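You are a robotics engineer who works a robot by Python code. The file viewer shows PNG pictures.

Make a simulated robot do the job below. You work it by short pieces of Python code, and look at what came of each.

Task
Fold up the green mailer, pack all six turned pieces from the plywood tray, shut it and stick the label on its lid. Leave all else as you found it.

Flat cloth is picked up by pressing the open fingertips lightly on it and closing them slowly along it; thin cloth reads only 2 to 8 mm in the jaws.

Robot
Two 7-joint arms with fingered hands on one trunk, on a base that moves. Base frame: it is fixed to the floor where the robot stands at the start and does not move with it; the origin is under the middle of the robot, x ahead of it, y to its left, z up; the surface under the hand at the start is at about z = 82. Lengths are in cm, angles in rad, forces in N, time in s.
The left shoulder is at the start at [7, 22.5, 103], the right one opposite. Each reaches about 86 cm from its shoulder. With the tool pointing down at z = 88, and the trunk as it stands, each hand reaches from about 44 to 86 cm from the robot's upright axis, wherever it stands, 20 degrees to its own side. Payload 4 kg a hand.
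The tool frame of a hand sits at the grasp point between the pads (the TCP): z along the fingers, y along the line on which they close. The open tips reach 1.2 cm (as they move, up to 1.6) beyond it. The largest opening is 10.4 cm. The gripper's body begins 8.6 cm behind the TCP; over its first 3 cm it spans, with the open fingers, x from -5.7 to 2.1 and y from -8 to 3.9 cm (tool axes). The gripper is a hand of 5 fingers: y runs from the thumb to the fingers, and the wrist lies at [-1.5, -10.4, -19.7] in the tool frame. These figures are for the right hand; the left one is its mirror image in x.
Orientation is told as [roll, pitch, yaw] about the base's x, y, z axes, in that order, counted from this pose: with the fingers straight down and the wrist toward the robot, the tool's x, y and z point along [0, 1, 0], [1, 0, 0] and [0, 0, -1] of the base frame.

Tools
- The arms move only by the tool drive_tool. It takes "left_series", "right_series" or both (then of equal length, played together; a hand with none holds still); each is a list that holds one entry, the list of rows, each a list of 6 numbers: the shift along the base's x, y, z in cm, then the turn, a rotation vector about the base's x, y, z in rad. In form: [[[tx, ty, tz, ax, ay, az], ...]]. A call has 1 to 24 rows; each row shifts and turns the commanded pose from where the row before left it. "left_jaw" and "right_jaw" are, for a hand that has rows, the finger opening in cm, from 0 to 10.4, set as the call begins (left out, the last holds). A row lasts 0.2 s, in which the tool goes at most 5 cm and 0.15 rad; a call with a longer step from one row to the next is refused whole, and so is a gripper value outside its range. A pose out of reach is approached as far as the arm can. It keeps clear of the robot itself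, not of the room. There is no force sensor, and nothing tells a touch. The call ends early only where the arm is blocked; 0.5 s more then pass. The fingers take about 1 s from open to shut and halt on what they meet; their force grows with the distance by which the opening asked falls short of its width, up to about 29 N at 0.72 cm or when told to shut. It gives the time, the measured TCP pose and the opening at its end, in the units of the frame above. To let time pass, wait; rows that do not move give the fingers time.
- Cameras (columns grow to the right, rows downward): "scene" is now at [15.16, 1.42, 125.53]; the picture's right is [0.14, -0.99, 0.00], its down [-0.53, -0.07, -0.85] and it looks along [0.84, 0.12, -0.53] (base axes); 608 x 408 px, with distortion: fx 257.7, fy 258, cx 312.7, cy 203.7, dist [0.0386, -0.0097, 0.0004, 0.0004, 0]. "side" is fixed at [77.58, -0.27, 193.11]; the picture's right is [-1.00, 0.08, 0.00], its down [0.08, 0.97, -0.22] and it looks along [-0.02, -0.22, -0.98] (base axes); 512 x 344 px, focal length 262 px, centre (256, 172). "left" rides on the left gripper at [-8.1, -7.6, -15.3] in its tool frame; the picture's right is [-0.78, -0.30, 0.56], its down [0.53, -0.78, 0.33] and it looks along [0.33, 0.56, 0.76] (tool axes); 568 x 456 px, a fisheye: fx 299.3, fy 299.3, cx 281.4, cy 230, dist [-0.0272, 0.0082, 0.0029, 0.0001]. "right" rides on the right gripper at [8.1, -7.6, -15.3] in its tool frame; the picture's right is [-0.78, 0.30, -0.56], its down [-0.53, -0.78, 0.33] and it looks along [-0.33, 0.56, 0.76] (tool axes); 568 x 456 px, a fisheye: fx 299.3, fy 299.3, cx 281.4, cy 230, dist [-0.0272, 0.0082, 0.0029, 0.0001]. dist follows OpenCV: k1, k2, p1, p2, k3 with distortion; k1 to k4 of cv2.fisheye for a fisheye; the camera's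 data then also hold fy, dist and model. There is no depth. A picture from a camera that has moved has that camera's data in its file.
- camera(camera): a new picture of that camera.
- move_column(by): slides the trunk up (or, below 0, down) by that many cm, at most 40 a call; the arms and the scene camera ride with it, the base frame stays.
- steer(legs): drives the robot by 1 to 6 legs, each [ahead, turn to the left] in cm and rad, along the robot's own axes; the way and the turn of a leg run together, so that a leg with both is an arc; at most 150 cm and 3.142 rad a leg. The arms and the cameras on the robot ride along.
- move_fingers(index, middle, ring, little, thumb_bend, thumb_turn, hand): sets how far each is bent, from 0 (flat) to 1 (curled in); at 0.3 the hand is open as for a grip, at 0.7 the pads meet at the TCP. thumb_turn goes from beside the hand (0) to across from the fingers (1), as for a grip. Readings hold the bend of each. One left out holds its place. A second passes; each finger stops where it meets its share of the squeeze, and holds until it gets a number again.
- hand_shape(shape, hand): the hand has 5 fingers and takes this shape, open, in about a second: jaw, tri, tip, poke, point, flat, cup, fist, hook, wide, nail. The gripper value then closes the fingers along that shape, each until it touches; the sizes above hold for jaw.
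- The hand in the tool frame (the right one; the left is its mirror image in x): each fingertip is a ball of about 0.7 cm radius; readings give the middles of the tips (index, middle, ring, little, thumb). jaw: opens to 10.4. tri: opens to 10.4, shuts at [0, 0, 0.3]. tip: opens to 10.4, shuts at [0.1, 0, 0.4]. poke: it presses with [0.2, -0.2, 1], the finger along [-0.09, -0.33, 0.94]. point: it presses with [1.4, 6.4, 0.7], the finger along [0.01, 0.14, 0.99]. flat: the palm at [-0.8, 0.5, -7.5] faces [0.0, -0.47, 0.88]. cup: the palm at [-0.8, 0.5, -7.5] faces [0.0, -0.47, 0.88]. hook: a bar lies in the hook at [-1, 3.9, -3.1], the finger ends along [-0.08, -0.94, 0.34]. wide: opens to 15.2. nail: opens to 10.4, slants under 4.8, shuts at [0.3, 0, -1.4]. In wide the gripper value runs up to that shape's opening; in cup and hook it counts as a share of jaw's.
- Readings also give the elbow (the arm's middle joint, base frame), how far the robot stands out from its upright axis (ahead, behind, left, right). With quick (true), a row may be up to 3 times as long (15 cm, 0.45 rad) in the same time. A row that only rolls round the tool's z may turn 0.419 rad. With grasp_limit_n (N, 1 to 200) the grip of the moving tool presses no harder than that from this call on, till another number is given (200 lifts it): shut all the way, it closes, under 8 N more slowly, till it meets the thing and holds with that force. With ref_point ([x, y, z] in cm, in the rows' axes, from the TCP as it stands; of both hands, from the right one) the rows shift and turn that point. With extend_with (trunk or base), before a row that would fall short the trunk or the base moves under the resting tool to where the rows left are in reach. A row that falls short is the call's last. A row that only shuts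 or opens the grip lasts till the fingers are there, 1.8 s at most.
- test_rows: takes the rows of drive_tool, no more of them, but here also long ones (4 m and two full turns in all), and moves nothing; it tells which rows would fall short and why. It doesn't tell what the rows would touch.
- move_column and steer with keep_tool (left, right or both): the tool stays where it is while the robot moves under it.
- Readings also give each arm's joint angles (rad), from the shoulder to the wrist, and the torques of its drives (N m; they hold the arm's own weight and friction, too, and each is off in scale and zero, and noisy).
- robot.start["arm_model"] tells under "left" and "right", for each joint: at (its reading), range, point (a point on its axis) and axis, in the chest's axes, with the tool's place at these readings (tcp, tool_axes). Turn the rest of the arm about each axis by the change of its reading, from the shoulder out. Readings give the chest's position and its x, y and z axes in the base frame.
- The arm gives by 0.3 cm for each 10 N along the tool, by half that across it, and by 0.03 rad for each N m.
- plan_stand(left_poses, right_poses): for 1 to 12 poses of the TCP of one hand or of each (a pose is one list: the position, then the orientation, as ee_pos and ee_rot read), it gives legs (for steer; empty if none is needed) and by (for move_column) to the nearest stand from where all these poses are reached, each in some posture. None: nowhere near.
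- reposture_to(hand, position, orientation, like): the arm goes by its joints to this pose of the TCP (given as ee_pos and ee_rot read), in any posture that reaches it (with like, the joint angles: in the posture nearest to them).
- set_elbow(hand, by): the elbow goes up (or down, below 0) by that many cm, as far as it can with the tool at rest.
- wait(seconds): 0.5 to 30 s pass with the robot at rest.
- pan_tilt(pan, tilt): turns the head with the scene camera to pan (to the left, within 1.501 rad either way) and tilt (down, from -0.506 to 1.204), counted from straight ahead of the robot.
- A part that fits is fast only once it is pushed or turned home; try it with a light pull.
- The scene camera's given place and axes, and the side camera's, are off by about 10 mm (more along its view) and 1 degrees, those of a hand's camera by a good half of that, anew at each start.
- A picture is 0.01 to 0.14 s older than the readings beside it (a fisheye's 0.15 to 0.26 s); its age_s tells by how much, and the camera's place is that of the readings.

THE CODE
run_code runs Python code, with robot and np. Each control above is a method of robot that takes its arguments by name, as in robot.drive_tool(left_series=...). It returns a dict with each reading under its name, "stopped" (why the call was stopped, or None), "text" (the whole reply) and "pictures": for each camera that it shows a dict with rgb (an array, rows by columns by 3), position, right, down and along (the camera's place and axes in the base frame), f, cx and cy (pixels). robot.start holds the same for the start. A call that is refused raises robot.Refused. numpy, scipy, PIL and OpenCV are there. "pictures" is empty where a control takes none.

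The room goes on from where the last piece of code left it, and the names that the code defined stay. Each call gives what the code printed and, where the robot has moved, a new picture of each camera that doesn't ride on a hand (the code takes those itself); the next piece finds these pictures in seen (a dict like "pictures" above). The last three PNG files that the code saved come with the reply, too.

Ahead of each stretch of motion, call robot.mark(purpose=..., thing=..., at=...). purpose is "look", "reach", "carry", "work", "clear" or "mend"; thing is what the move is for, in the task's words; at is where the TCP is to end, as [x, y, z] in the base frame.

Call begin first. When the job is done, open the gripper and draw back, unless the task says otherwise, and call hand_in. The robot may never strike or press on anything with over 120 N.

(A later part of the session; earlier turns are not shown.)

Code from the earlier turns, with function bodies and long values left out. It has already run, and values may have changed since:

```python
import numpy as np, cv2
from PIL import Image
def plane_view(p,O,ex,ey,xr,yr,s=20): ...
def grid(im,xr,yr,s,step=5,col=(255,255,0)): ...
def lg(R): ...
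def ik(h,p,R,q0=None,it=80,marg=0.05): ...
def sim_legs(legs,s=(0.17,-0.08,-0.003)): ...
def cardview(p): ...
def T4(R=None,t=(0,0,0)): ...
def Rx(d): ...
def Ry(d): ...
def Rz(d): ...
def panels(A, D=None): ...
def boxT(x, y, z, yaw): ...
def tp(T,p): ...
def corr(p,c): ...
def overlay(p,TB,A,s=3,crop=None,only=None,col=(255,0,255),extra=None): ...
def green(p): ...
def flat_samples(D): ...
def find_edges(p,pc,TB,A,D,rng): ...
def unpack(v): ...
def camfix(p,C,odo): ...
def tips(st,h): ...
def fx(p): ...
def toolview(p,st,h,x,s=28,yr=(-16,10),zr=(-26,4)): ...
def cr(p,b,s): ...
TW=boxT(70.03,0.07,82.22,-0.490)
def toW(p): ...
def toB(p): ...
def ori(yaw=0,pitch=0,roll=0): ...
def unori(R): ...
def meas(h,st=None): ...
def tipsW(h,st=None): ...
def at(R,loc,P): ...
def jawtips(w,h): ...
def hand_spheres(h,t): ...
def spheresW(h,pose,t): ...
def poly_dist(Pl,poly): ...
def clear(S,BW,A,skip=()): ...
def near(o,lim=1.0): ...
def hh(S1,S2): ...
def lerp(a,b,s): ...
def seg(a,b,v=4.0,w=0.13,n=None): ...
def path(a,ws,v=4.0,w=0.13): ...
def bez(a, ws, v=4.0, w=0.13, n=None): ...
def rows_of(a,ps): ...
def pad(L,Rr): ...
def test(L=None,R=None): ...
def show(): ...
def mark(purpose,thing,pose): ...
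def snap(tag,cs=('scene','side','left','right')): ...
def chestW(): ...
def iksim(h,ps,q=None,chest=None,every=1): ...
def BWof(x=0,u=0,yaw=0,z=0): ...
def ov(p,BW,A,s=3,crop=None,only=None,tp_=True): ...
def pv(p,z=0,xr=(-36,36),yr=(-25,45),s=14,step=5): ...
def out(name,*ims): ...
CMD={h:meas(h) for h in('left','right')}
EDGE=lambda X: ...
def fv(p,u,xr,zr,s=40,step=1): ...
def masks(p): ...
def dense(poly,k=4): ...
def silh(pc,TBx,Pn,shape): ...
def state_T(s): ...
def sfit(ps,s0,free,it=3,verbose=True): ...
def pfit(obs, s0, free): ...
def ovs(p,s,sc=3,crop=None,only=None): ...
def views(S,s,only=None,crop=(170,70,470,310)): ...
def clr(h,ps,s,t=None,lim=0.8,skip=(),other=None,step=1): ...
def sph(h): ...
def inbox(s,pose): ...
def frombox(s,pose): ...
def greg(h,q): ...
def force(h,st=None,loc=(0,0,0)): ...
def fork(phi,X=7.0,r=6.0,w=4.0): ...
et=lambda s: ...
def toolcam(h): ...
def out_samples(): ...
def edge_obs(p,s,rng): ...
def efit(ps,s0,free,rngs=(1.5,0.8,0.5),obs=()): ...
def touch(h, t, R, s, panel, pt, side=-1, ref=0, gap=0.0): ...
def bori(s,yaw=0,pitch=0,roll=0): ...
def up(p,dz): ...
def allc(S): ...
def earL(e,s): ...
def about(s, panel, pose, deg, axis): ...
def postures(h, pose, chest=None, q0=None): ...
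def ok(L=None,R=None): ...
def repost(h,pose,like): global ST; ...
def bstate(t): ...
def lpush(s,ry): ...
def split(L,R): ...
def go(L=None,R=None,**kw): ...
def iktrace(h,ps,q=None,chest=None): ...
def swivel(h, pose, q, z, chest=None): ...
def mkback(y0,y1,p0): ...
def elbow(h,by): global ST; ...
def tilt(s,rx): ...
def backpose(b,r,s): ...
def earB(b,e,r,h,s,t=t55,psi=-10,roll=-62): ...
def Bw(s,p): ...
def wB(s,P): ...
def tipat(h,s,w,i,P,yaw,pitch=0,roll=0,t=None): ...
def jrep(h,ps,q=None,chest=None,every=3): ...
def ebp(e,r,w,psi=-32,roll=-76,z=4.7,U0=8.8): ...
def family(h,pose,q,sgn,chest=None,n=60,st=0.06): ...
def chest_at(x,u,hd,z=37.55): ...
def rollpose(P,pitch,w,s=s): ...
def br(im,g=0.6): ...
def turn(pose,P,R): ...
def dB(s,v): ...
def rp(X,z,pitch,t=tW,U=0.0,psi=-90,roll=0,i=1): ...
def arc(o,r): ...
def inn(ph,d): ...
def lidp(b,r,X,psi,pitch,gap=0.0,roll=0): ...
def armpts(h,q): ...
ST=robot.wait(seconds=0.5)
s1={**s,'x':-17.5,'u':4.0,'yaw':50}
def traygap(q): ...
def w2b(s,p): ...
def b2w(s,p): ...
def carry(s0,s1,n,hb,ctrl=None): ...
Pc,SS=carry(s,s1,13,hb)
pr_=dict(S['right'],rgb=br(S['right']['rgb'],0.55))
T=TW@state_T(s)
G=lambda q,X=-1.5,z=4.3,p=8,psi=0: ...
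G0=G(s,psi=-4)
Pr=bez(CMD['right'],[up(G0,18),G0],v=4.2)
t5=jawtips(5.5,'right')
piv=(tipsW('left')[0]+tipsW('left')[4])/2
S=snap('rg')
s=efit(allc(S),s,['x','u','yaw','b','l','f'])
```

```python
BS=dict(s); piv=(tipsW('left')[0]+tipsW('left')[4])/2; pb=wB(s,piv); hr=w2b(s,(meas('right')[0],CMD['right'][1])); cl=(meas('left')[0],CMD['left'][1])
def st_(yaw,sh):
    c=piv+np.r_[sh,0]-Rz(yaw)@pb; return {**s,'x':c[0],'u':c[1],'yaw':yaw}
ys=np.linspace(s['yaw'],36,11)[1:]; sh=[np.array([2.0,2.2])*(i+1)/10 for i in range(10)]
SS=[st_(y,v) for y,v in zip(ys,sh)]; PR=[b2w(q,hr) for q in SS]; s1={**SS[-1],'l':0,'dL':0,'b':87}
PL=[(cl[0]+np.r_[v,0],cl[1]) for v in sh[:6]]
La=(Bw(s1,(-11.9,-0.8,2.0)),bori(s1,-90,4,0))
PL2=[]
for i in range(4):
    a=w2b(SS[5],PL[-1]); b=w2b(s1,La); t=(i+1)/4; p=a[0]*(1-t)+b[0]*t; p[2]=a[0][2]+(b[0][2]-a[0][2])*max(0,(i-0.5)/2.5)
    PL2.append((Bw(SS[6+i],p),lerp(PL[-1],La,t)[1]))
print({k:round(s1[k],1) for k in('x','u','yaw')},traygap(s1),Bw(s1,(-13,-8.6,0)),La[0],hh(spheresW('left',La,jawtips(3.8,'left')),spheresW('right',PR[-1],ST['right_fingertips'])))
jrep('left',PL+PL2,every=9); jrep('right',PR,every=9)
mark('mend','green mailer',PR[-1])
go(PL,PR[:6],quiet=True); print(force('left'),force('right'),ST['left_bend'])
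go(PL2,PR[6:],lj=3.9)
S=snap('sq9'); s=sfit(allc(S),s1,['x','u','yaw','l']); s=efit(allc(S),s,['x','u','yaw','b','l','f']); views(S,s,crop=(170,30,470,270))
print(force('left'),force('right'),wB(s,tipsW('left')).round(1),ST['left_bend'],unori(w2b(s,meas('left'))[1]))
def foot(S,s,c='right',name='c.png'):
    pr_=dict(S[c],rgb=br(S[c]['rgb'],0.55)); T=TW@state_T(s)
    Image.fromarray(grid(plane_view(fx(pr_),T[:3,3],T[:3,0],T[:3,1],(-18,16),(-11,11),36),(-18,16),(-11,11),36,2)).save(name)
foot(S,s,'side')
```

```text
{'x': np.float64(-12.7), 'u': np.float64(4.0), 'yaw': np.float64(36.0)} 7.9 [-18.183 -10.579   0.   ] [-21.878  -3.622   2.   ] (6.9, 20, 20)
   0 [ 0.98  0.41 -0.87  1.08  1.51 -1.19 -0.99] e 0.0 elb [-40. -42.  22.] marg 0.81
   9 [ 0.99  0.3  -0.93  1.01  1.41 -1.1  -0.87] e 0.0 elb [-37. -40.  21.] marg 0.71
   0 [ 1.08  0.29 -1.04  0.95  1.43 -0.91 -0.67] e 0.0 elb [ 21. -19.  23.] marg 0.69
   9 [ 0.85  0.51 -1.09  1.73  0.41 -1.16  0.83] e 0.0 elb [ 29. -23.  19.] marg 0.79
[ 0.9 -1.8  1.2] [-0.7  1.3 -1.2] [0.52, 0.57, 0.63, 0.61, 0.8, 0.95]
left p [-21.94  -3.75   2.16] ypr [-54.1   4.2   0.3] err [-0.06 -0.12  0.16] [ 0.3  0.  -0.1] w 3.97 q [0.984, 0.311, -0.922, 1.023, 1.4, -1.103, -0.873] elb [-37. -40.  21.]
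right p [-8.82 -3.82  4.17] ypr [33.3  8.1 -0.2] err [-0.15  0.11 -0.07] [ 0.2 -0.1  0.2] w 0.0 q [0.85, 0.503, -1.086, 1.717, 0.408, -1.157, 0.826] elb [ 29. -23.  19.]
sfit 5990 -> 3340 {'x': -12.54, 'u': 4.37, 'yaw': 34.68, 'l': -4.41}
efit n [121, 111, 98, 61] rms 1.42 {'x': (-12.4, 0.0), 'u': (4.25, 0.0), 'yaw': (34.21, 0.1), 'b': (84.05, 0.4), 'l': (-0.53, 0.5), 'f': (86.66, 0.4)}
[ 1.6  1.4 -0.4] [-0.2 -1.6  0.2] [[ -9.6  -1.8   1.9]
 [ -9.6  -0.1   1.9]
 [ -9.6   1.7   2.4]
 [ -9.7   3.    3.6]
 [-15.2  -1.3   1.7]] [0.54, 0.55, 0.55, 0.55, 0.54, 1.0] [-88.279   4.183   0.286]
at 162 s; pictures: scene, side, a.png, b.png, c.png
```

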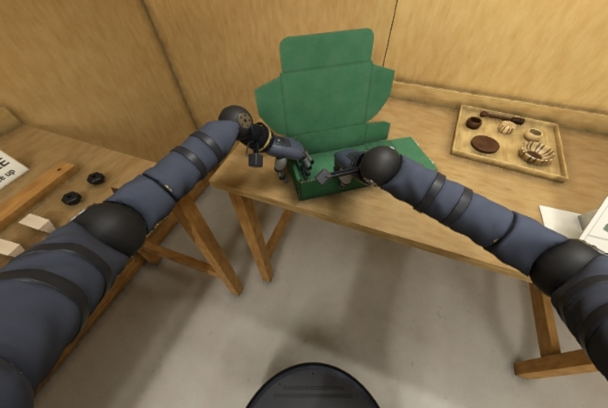

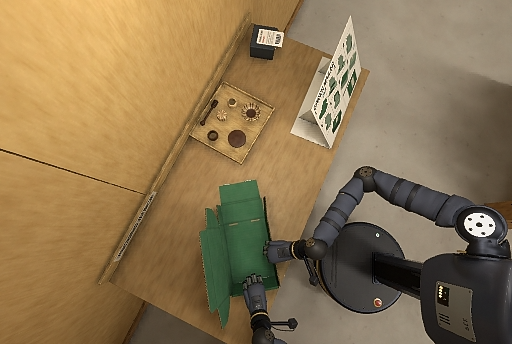

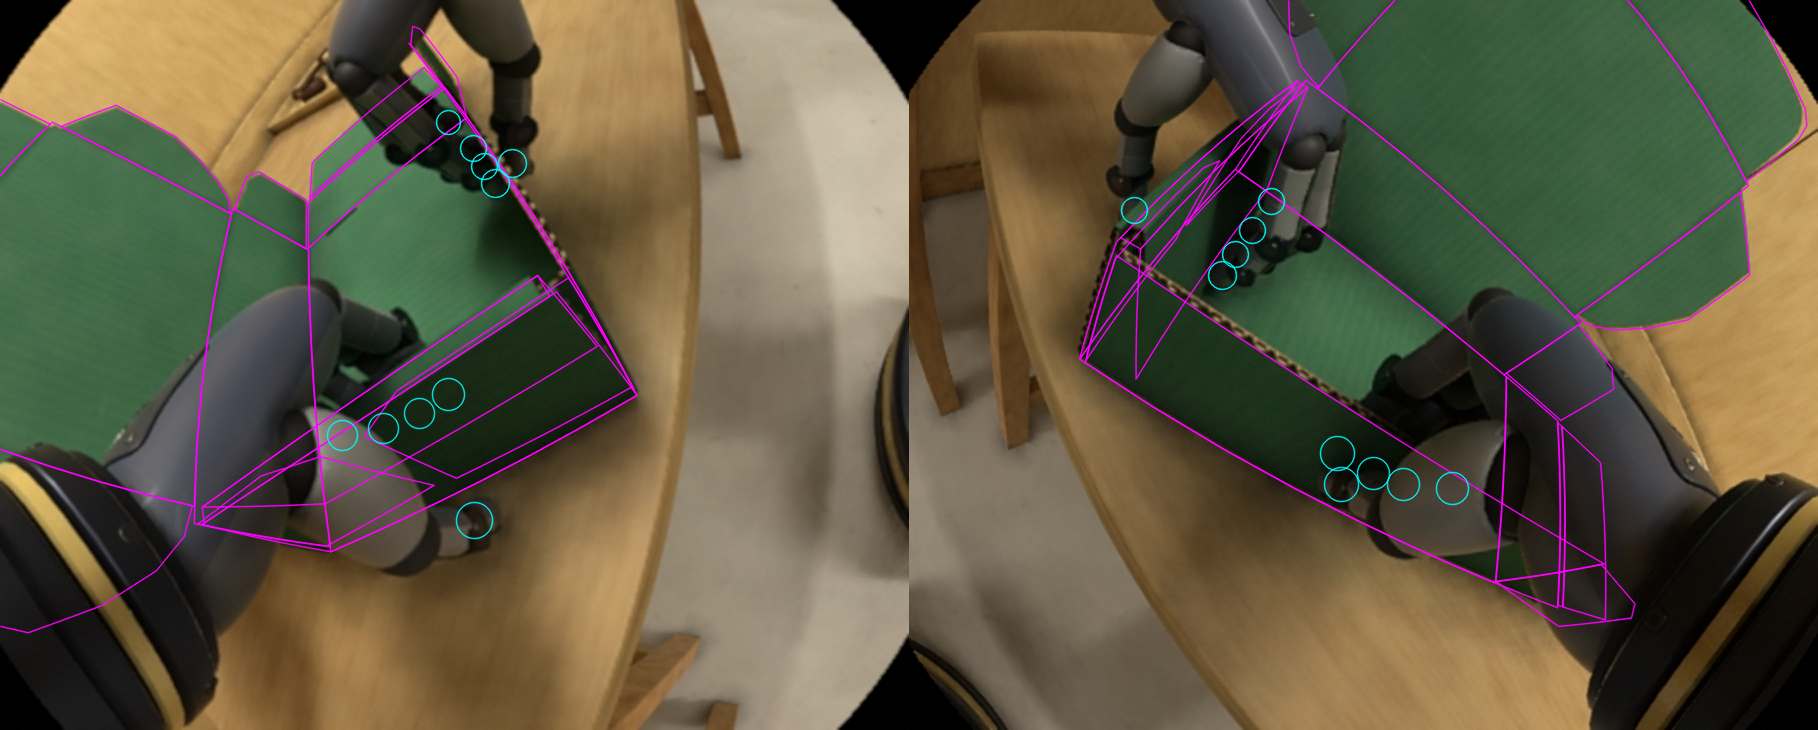

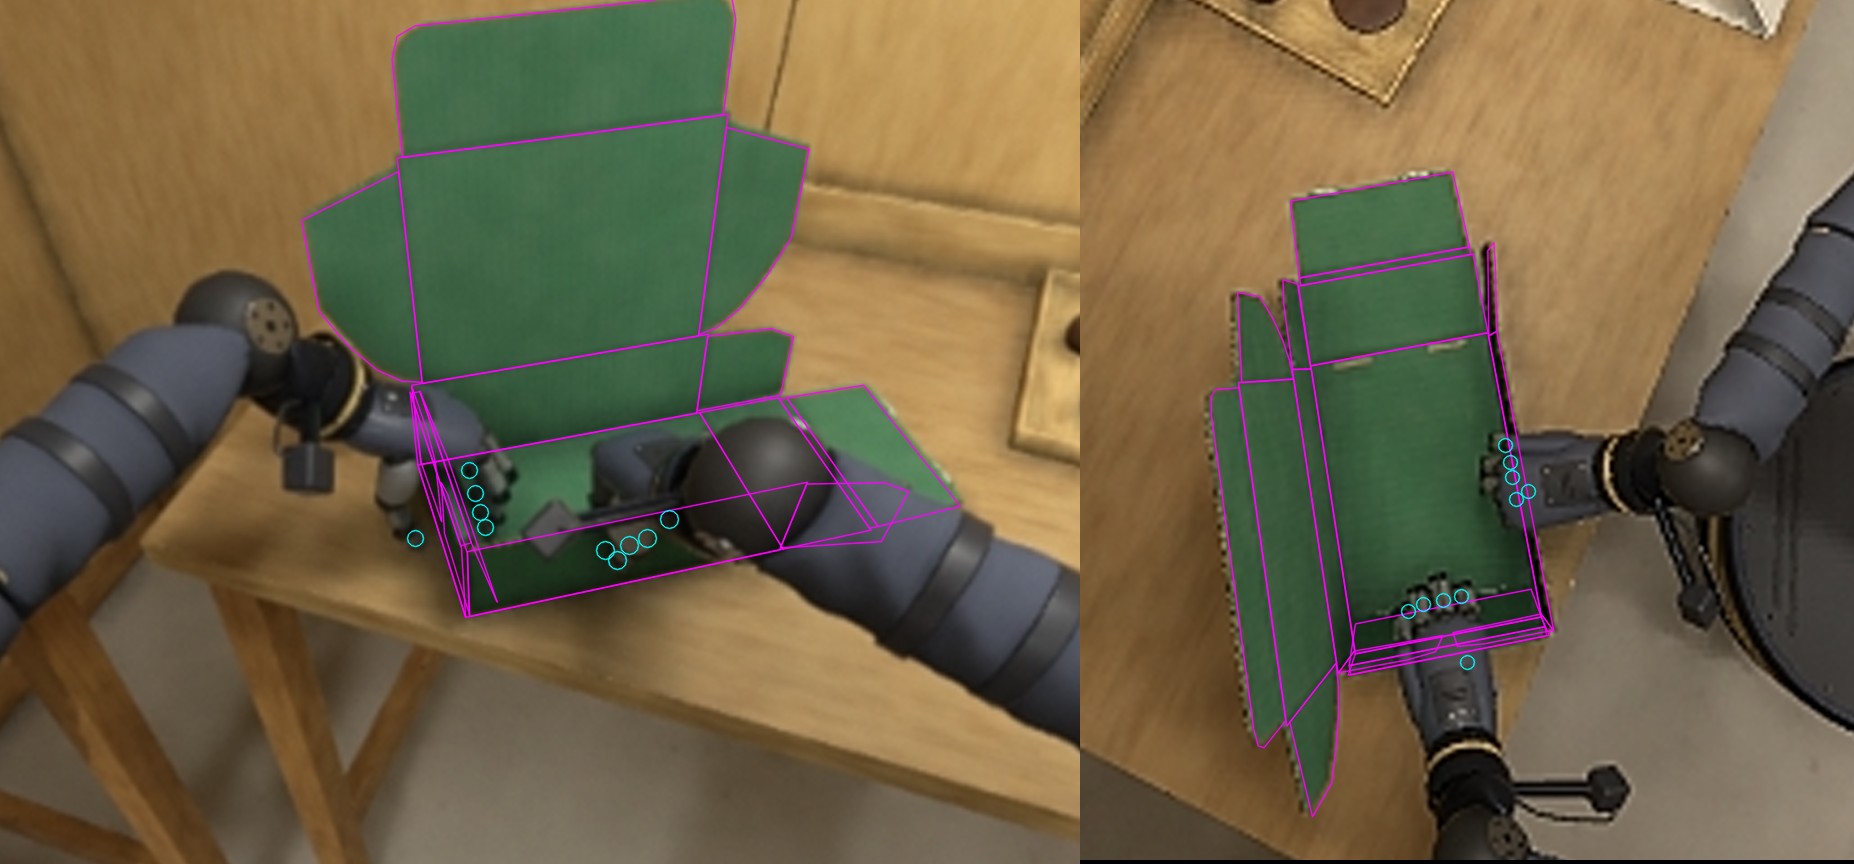

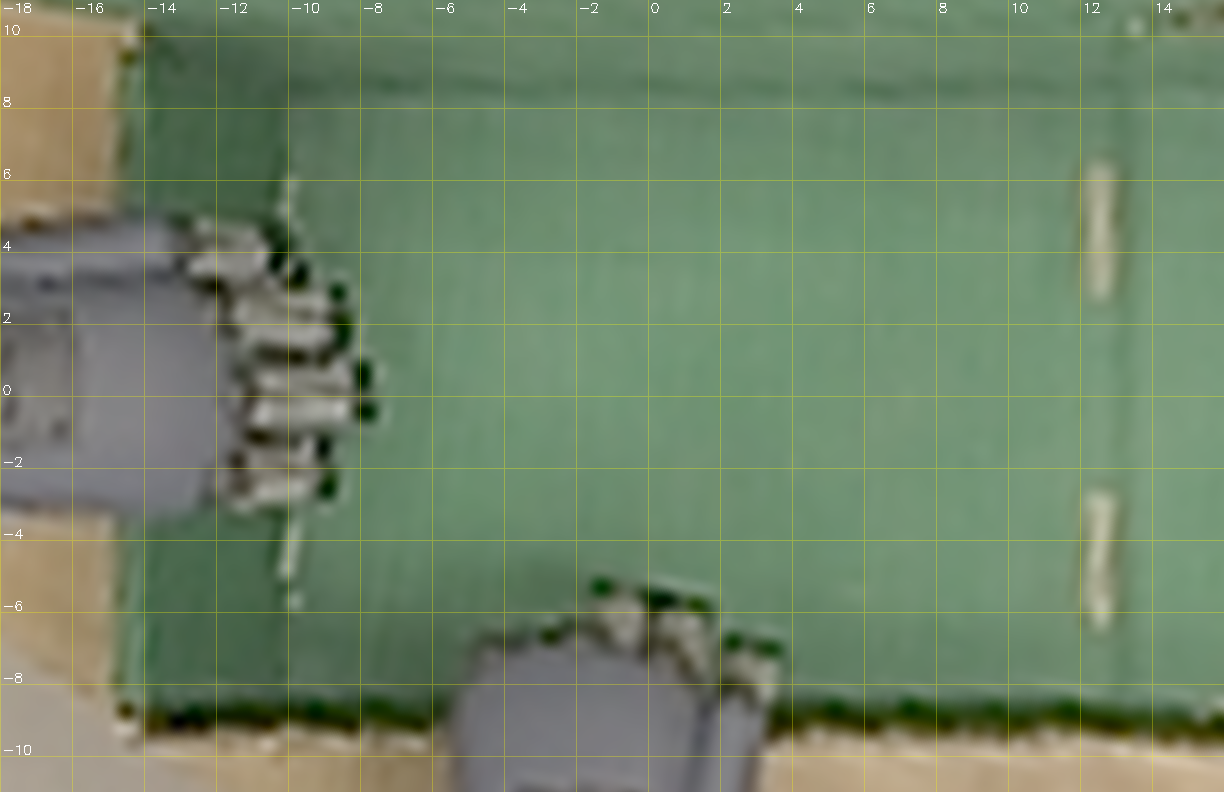

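```python
BS=dict(s)
Lb=(Bw(s,(-12.3,-1.0,2.15)),bori(s,-90,3,0))
mark('work','left inner wall of the green mailer',Lb)
go([Lb],None,lj=0.0,quiet=True)
print(ST['left_width'],wB(s,tipsW('left')).round(1),force('left'),force('right'))
S=snap('sq10'); s=efit(allc(S),s,['x','u','yaw','b','l','f']); views(S,s,crop=(170,30,470,270)); foot(S,s,'side')
```

```text
3.31 [[ -9.9  -1.7   2. ]
 [ -9.8   0.1   2. ]
 [-10.1   1.7   2.5]
 [-10.1   3.    3.6]
 [-14.6  -1.2   1.9]] [ 2.1  1.  -0.9] [-0.5 -1.3  0.3]
efit n [121, 108, 99, 63] rms 1.38 {'x': (-12.4, 0.0), 'u': (4.25, 0.0), 'yaw': (34.12, 0.1), 'b': (83.69, 0.4), 'l': (0.01, 0.5), 'f': (86.46, 0.4)}
at 163 s; pictures: scene, side, a.png, b.png, c.png
```

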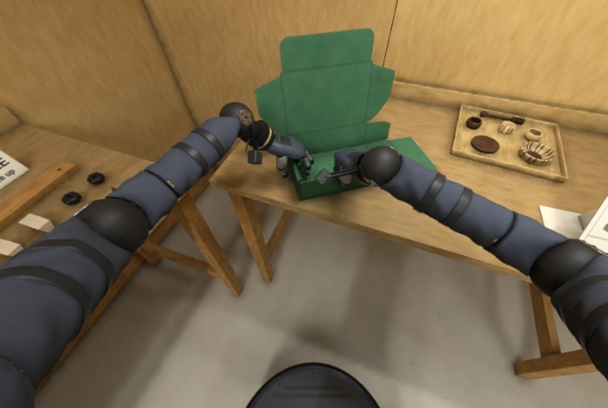

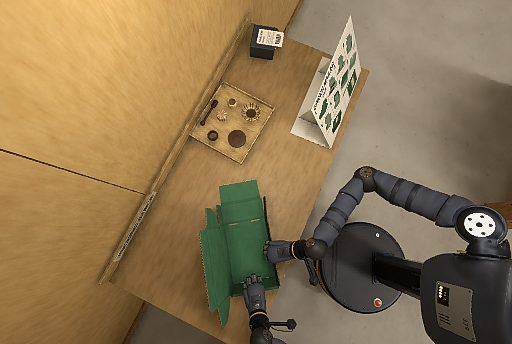

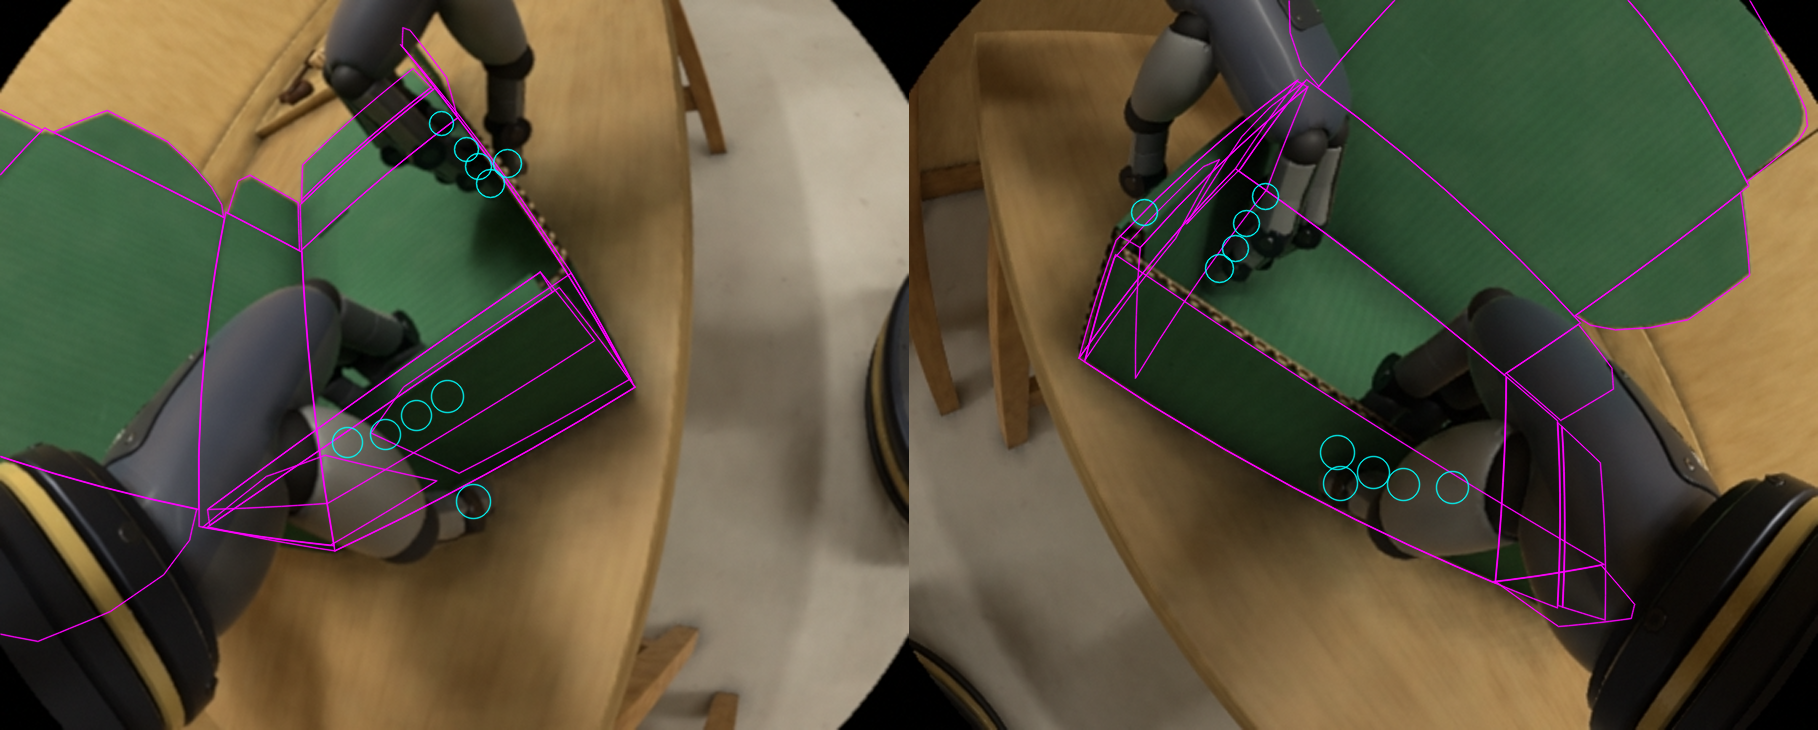

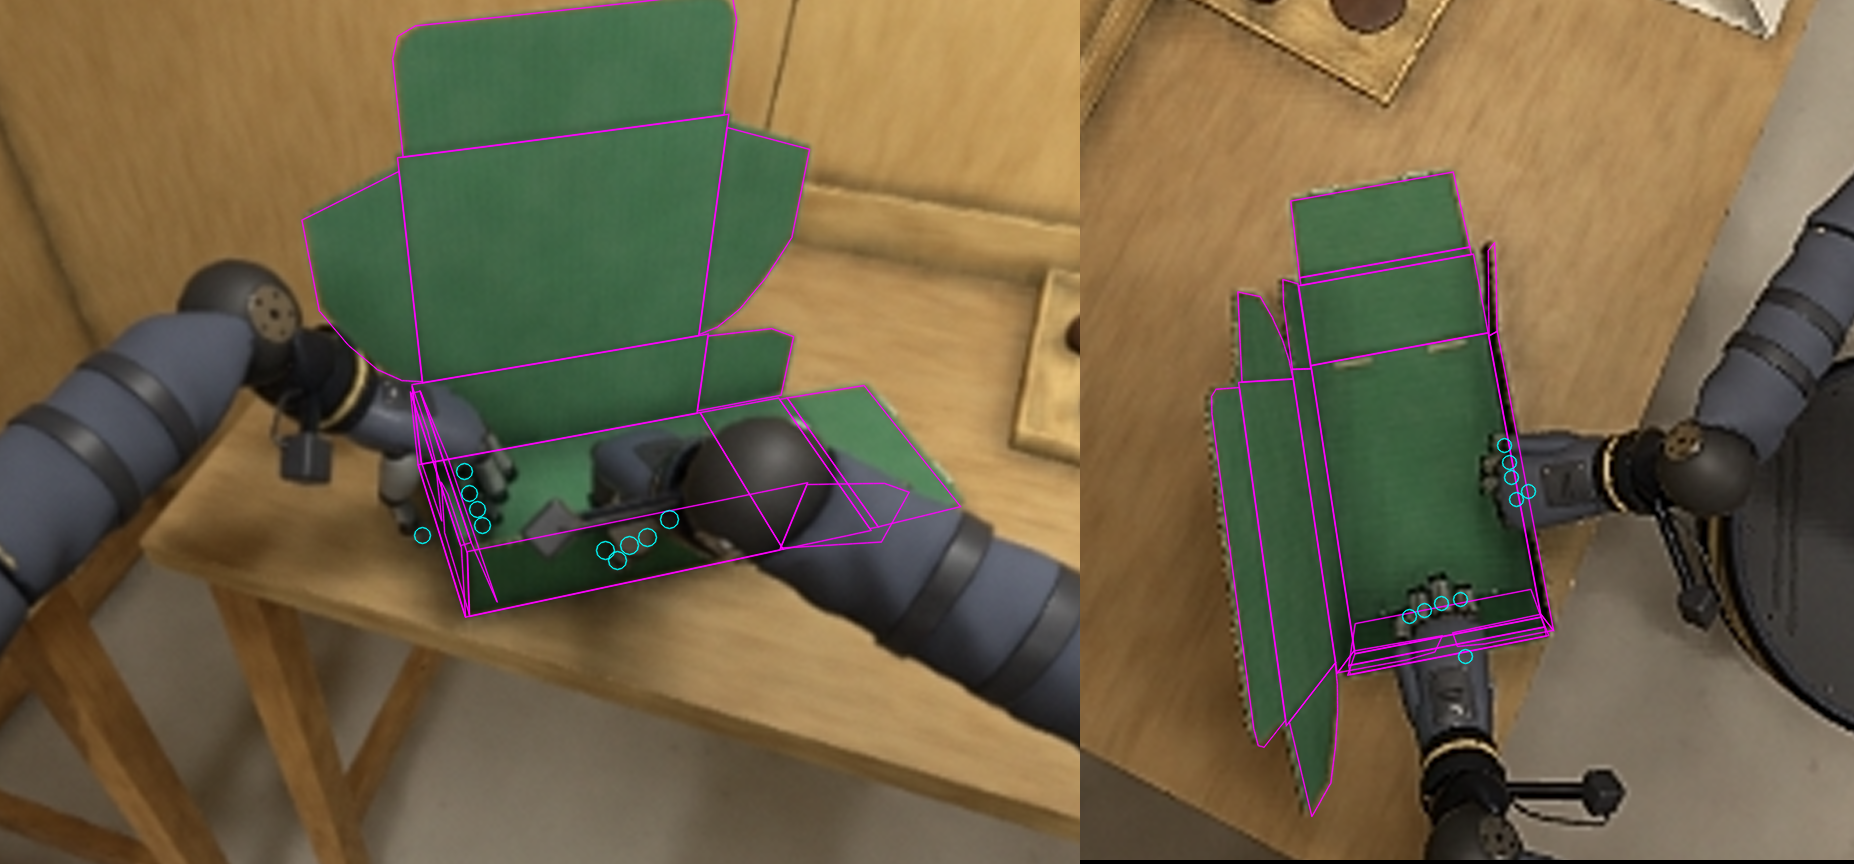

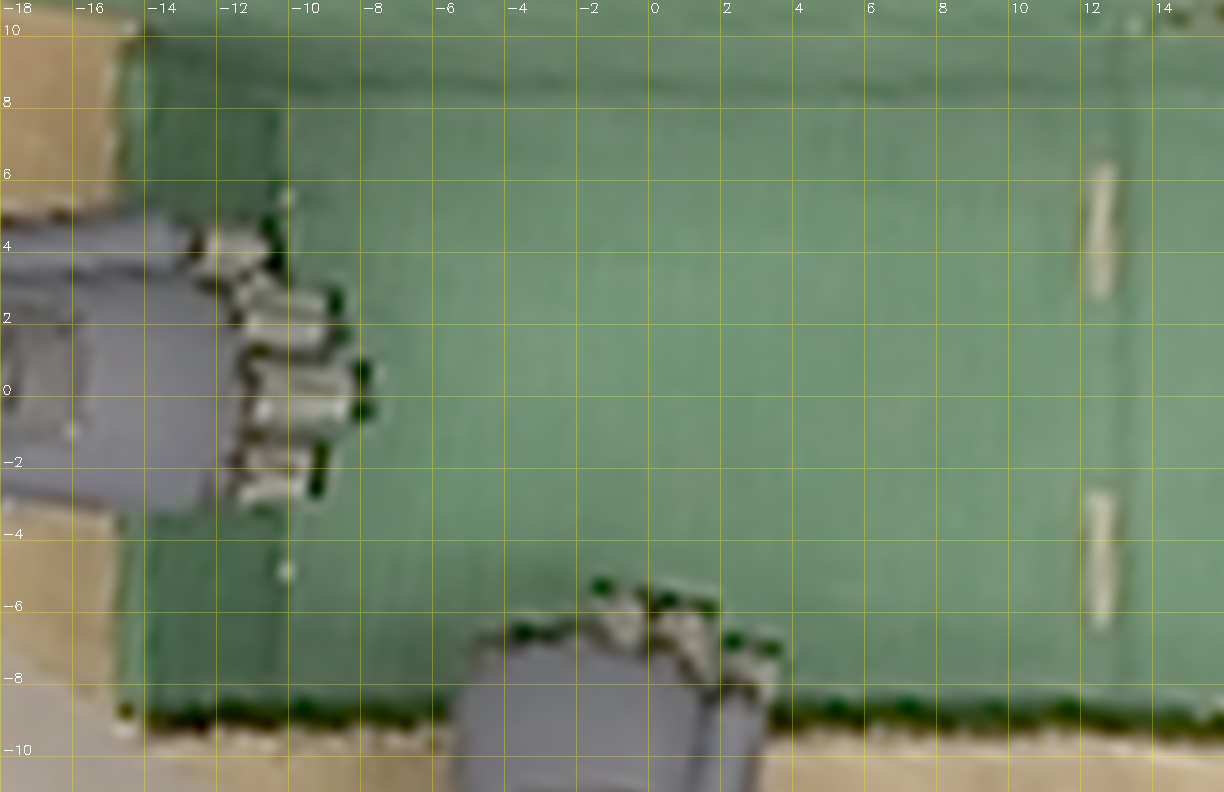

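```python
go([Lb],None,lj=0.0,quiet=True)
print(ST['clock'],ST['left_width'],wB(s,tipsW('left')).round(1),force('left'),force('right'))
S=snap('sq11'); s=efit(allc(S),s,['x','u','yaw','b','l','f']); views(S,s,crop=(170,30,470,270)); foot(S,s,'side')
```

```text
163.7 1.98 [[-11.2  -1.7   1.9]
 [-11.    0.1   2. ]
 [-10.8   1.6   2.3]
 [-10.7   3.2   3.5]
 [-12.9  -1.1   2.3]] [-5.2 -0.4 -1.2] [5.7 0.  0.6]
efit n [102, 136, 81, 58] rms 2.07 {'x': (-11.84, 0.0), 'u': (4.32, 0.0), 'yaw': (32.37, 0.1), 'b': (81.78, 0.5), 'l': (2.27, 0.7), 'f': (88.77, 0.5)}
at 164 s; pictures: scene, side, a.png, b.png, c.png
```

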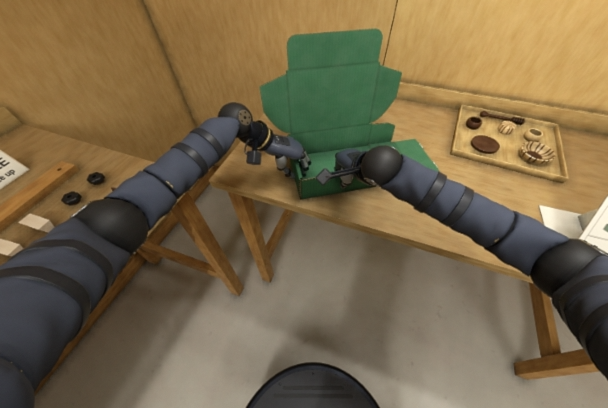

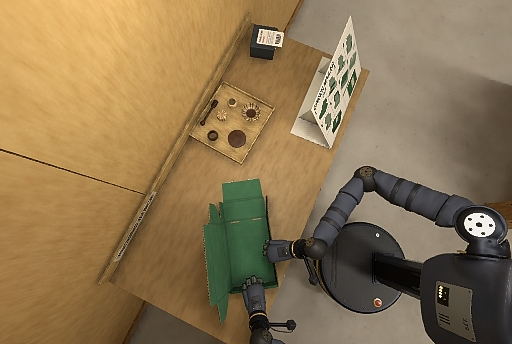

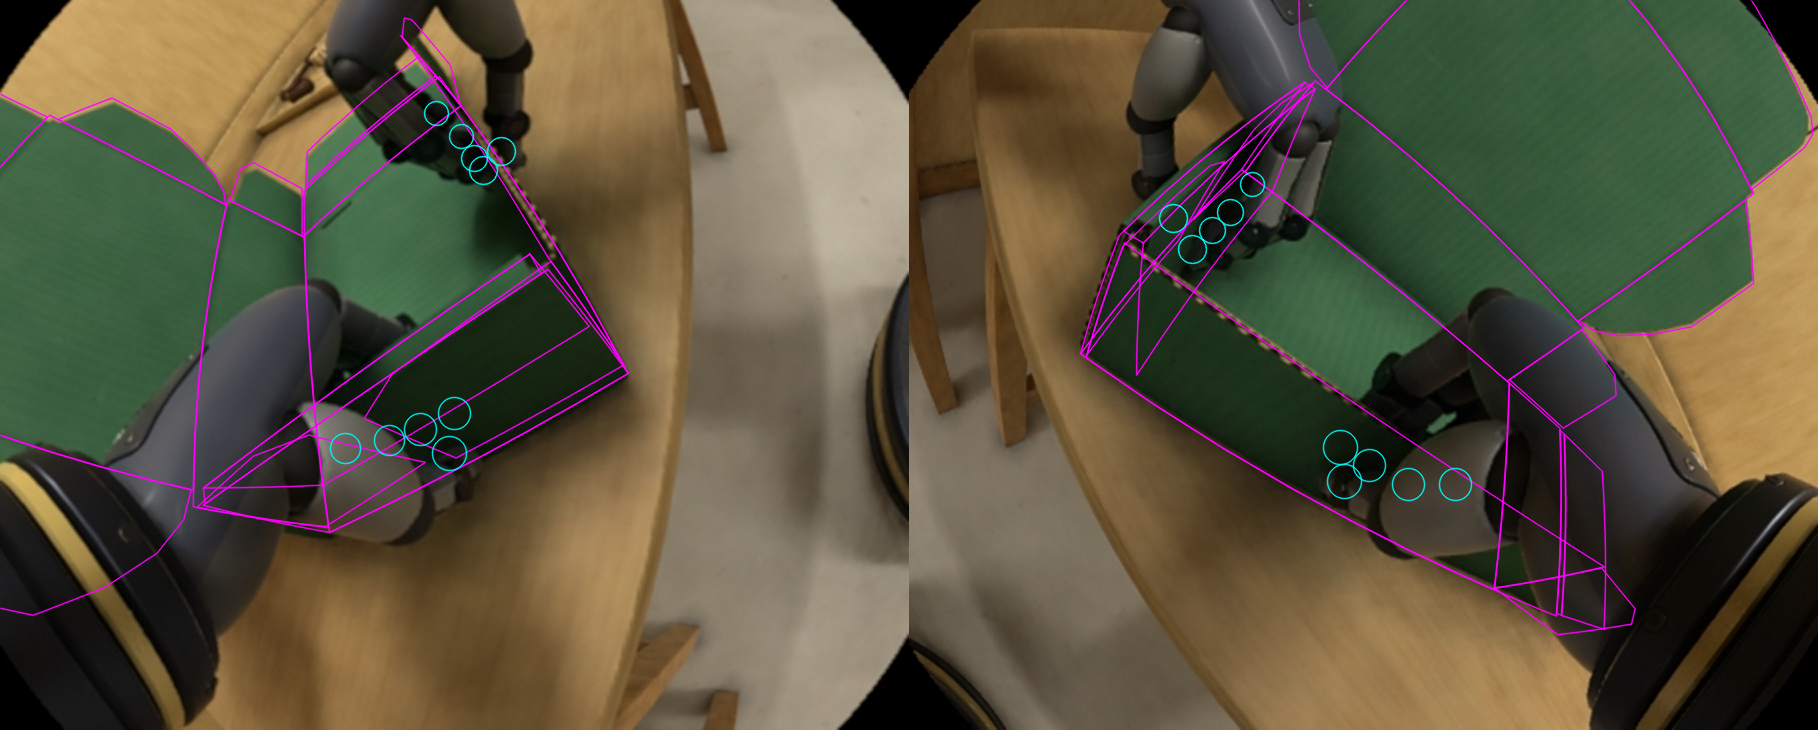

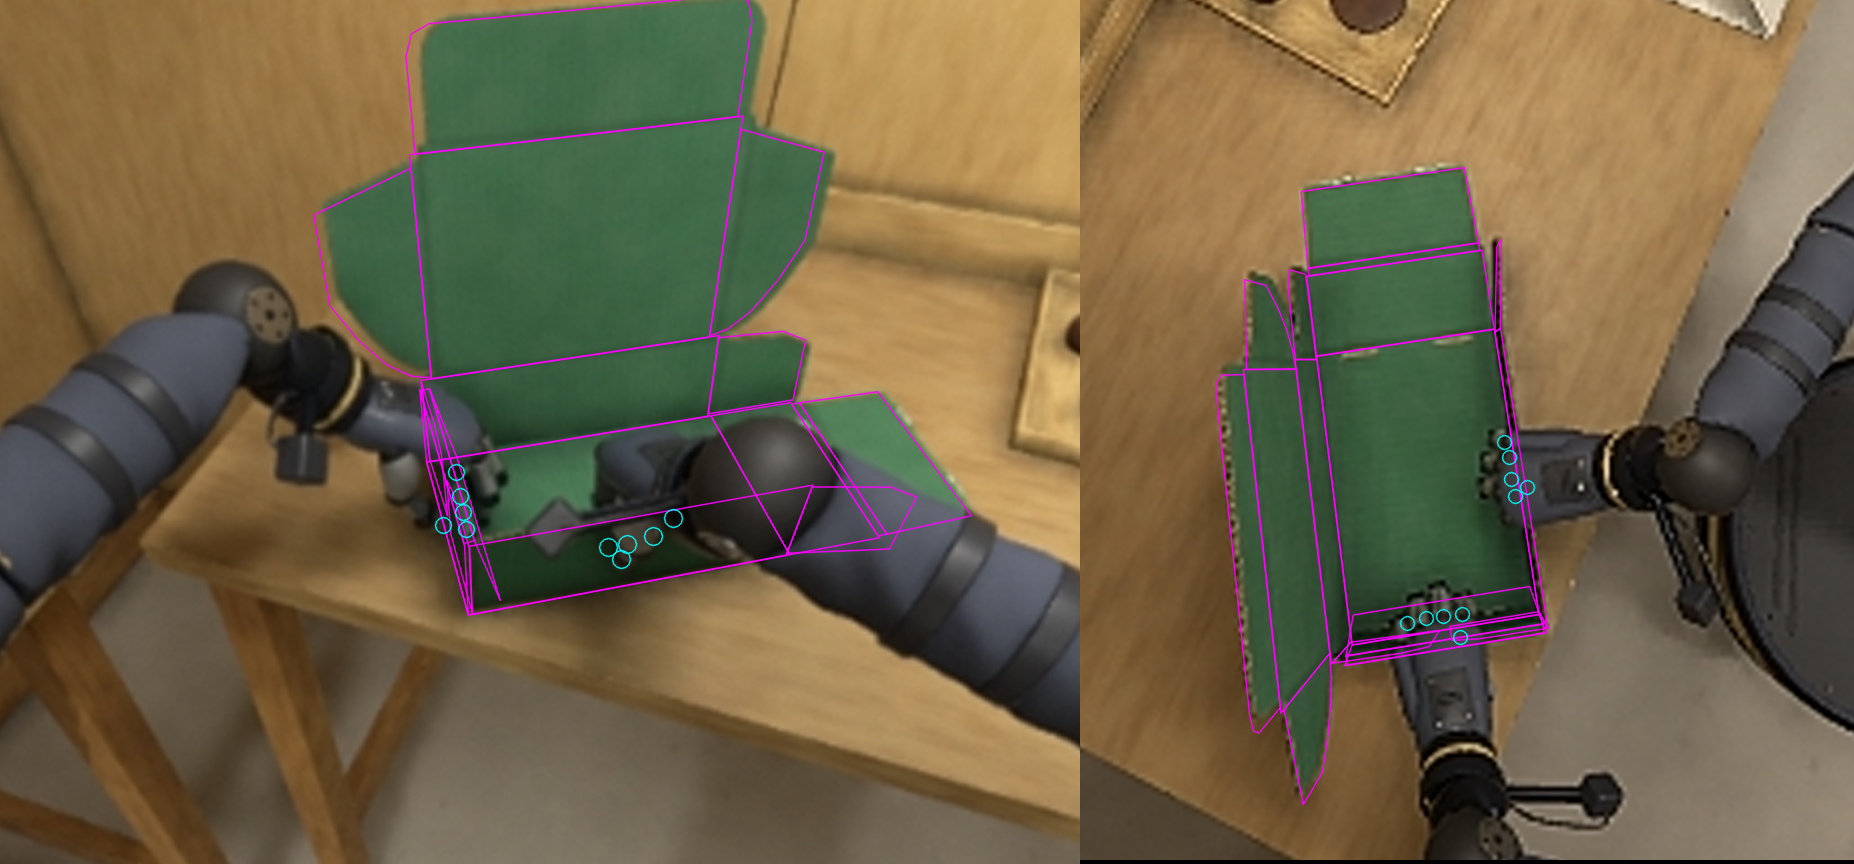

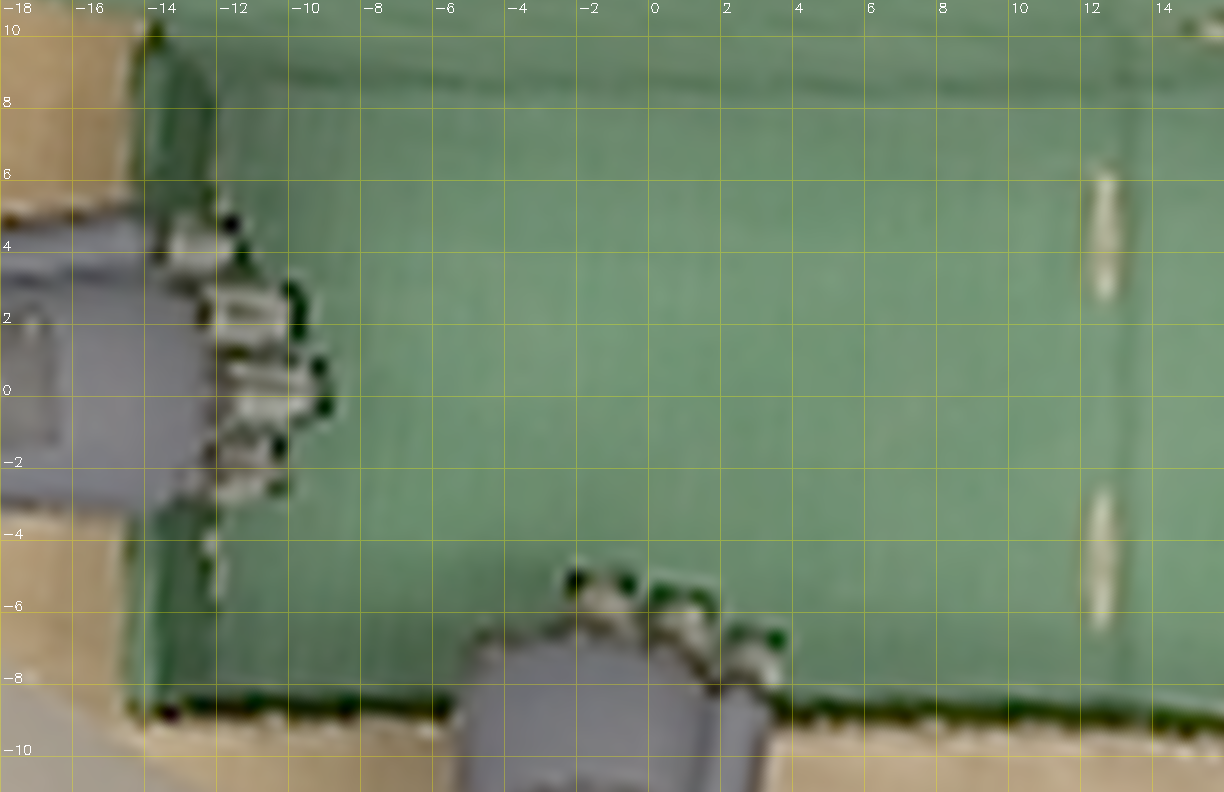

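```python
Lc=(Lb[0]+dB(s,(-0.35,0,-1.55)),Lb[1])
mark('work','left inner wall tabs of the green mailer',Lc)
go(seg(Lb,Lc,n=3),None)
print(ST['clock'],ST['left_width'],force('left'),force('right'))
S=snap('sq12'); s={**s,'sL':90,'iL':90}; s=efit(allc(S),s,['x','u','yaw','b','l','f','ry','z']); views(S,s,crop=(170,30,470,270)); foot(S,s,'side'); print(wB(s,tipsW('left')).round(1))
```

```text
left p [-22.36  -3.71   1.44] ypr [-55.9   3.6   0.5] err [-0.06 -0.03  0.84] [ 0.8 -0.2 -0.2] w 1.65 q [0.993, 0.293, -0.918, 0.969, 1.415, -1.124, -0.944] elb [-36. -40.  21.]
right p [-8.66 -3.77  4.2 ] ypr [33.1  8.  -0.5] err [ 0.    0.15 -0.04] [ 0.2 -0.4 -0. ] w 0.0 q [0.85, 0.504, -1.086, 1.714, 0.405, -1.157, 0.826] elb [ 29. -23.  19.]
164.8 1.65 [-2.2 -2.1 14.4] [ 3.7  2.5 -1.6]
efit n [124, 151, 74, 57] rms 1.3 {'x': (-11.56, 0.0), 'u': (4.23, 0.0), 'yaw': (32.03, 0.1), 'b': (83.04, 0.4), 'l': (2.0, 0.5), 'f': (90.14, 0.4), 'ry': (-1.42, 0.1), 'z': (0.39, 0.0)}
[[-11.7  -1.6   1.1]
 [-11.7   0.2   1.3]
 [-11.6   1.8   1.6]
 [-11.7   3.3   2.7]
 [-13.6  -1.    1.3]]
at 165 s; pictures: scene, side, a.png, b.png, c.png
```

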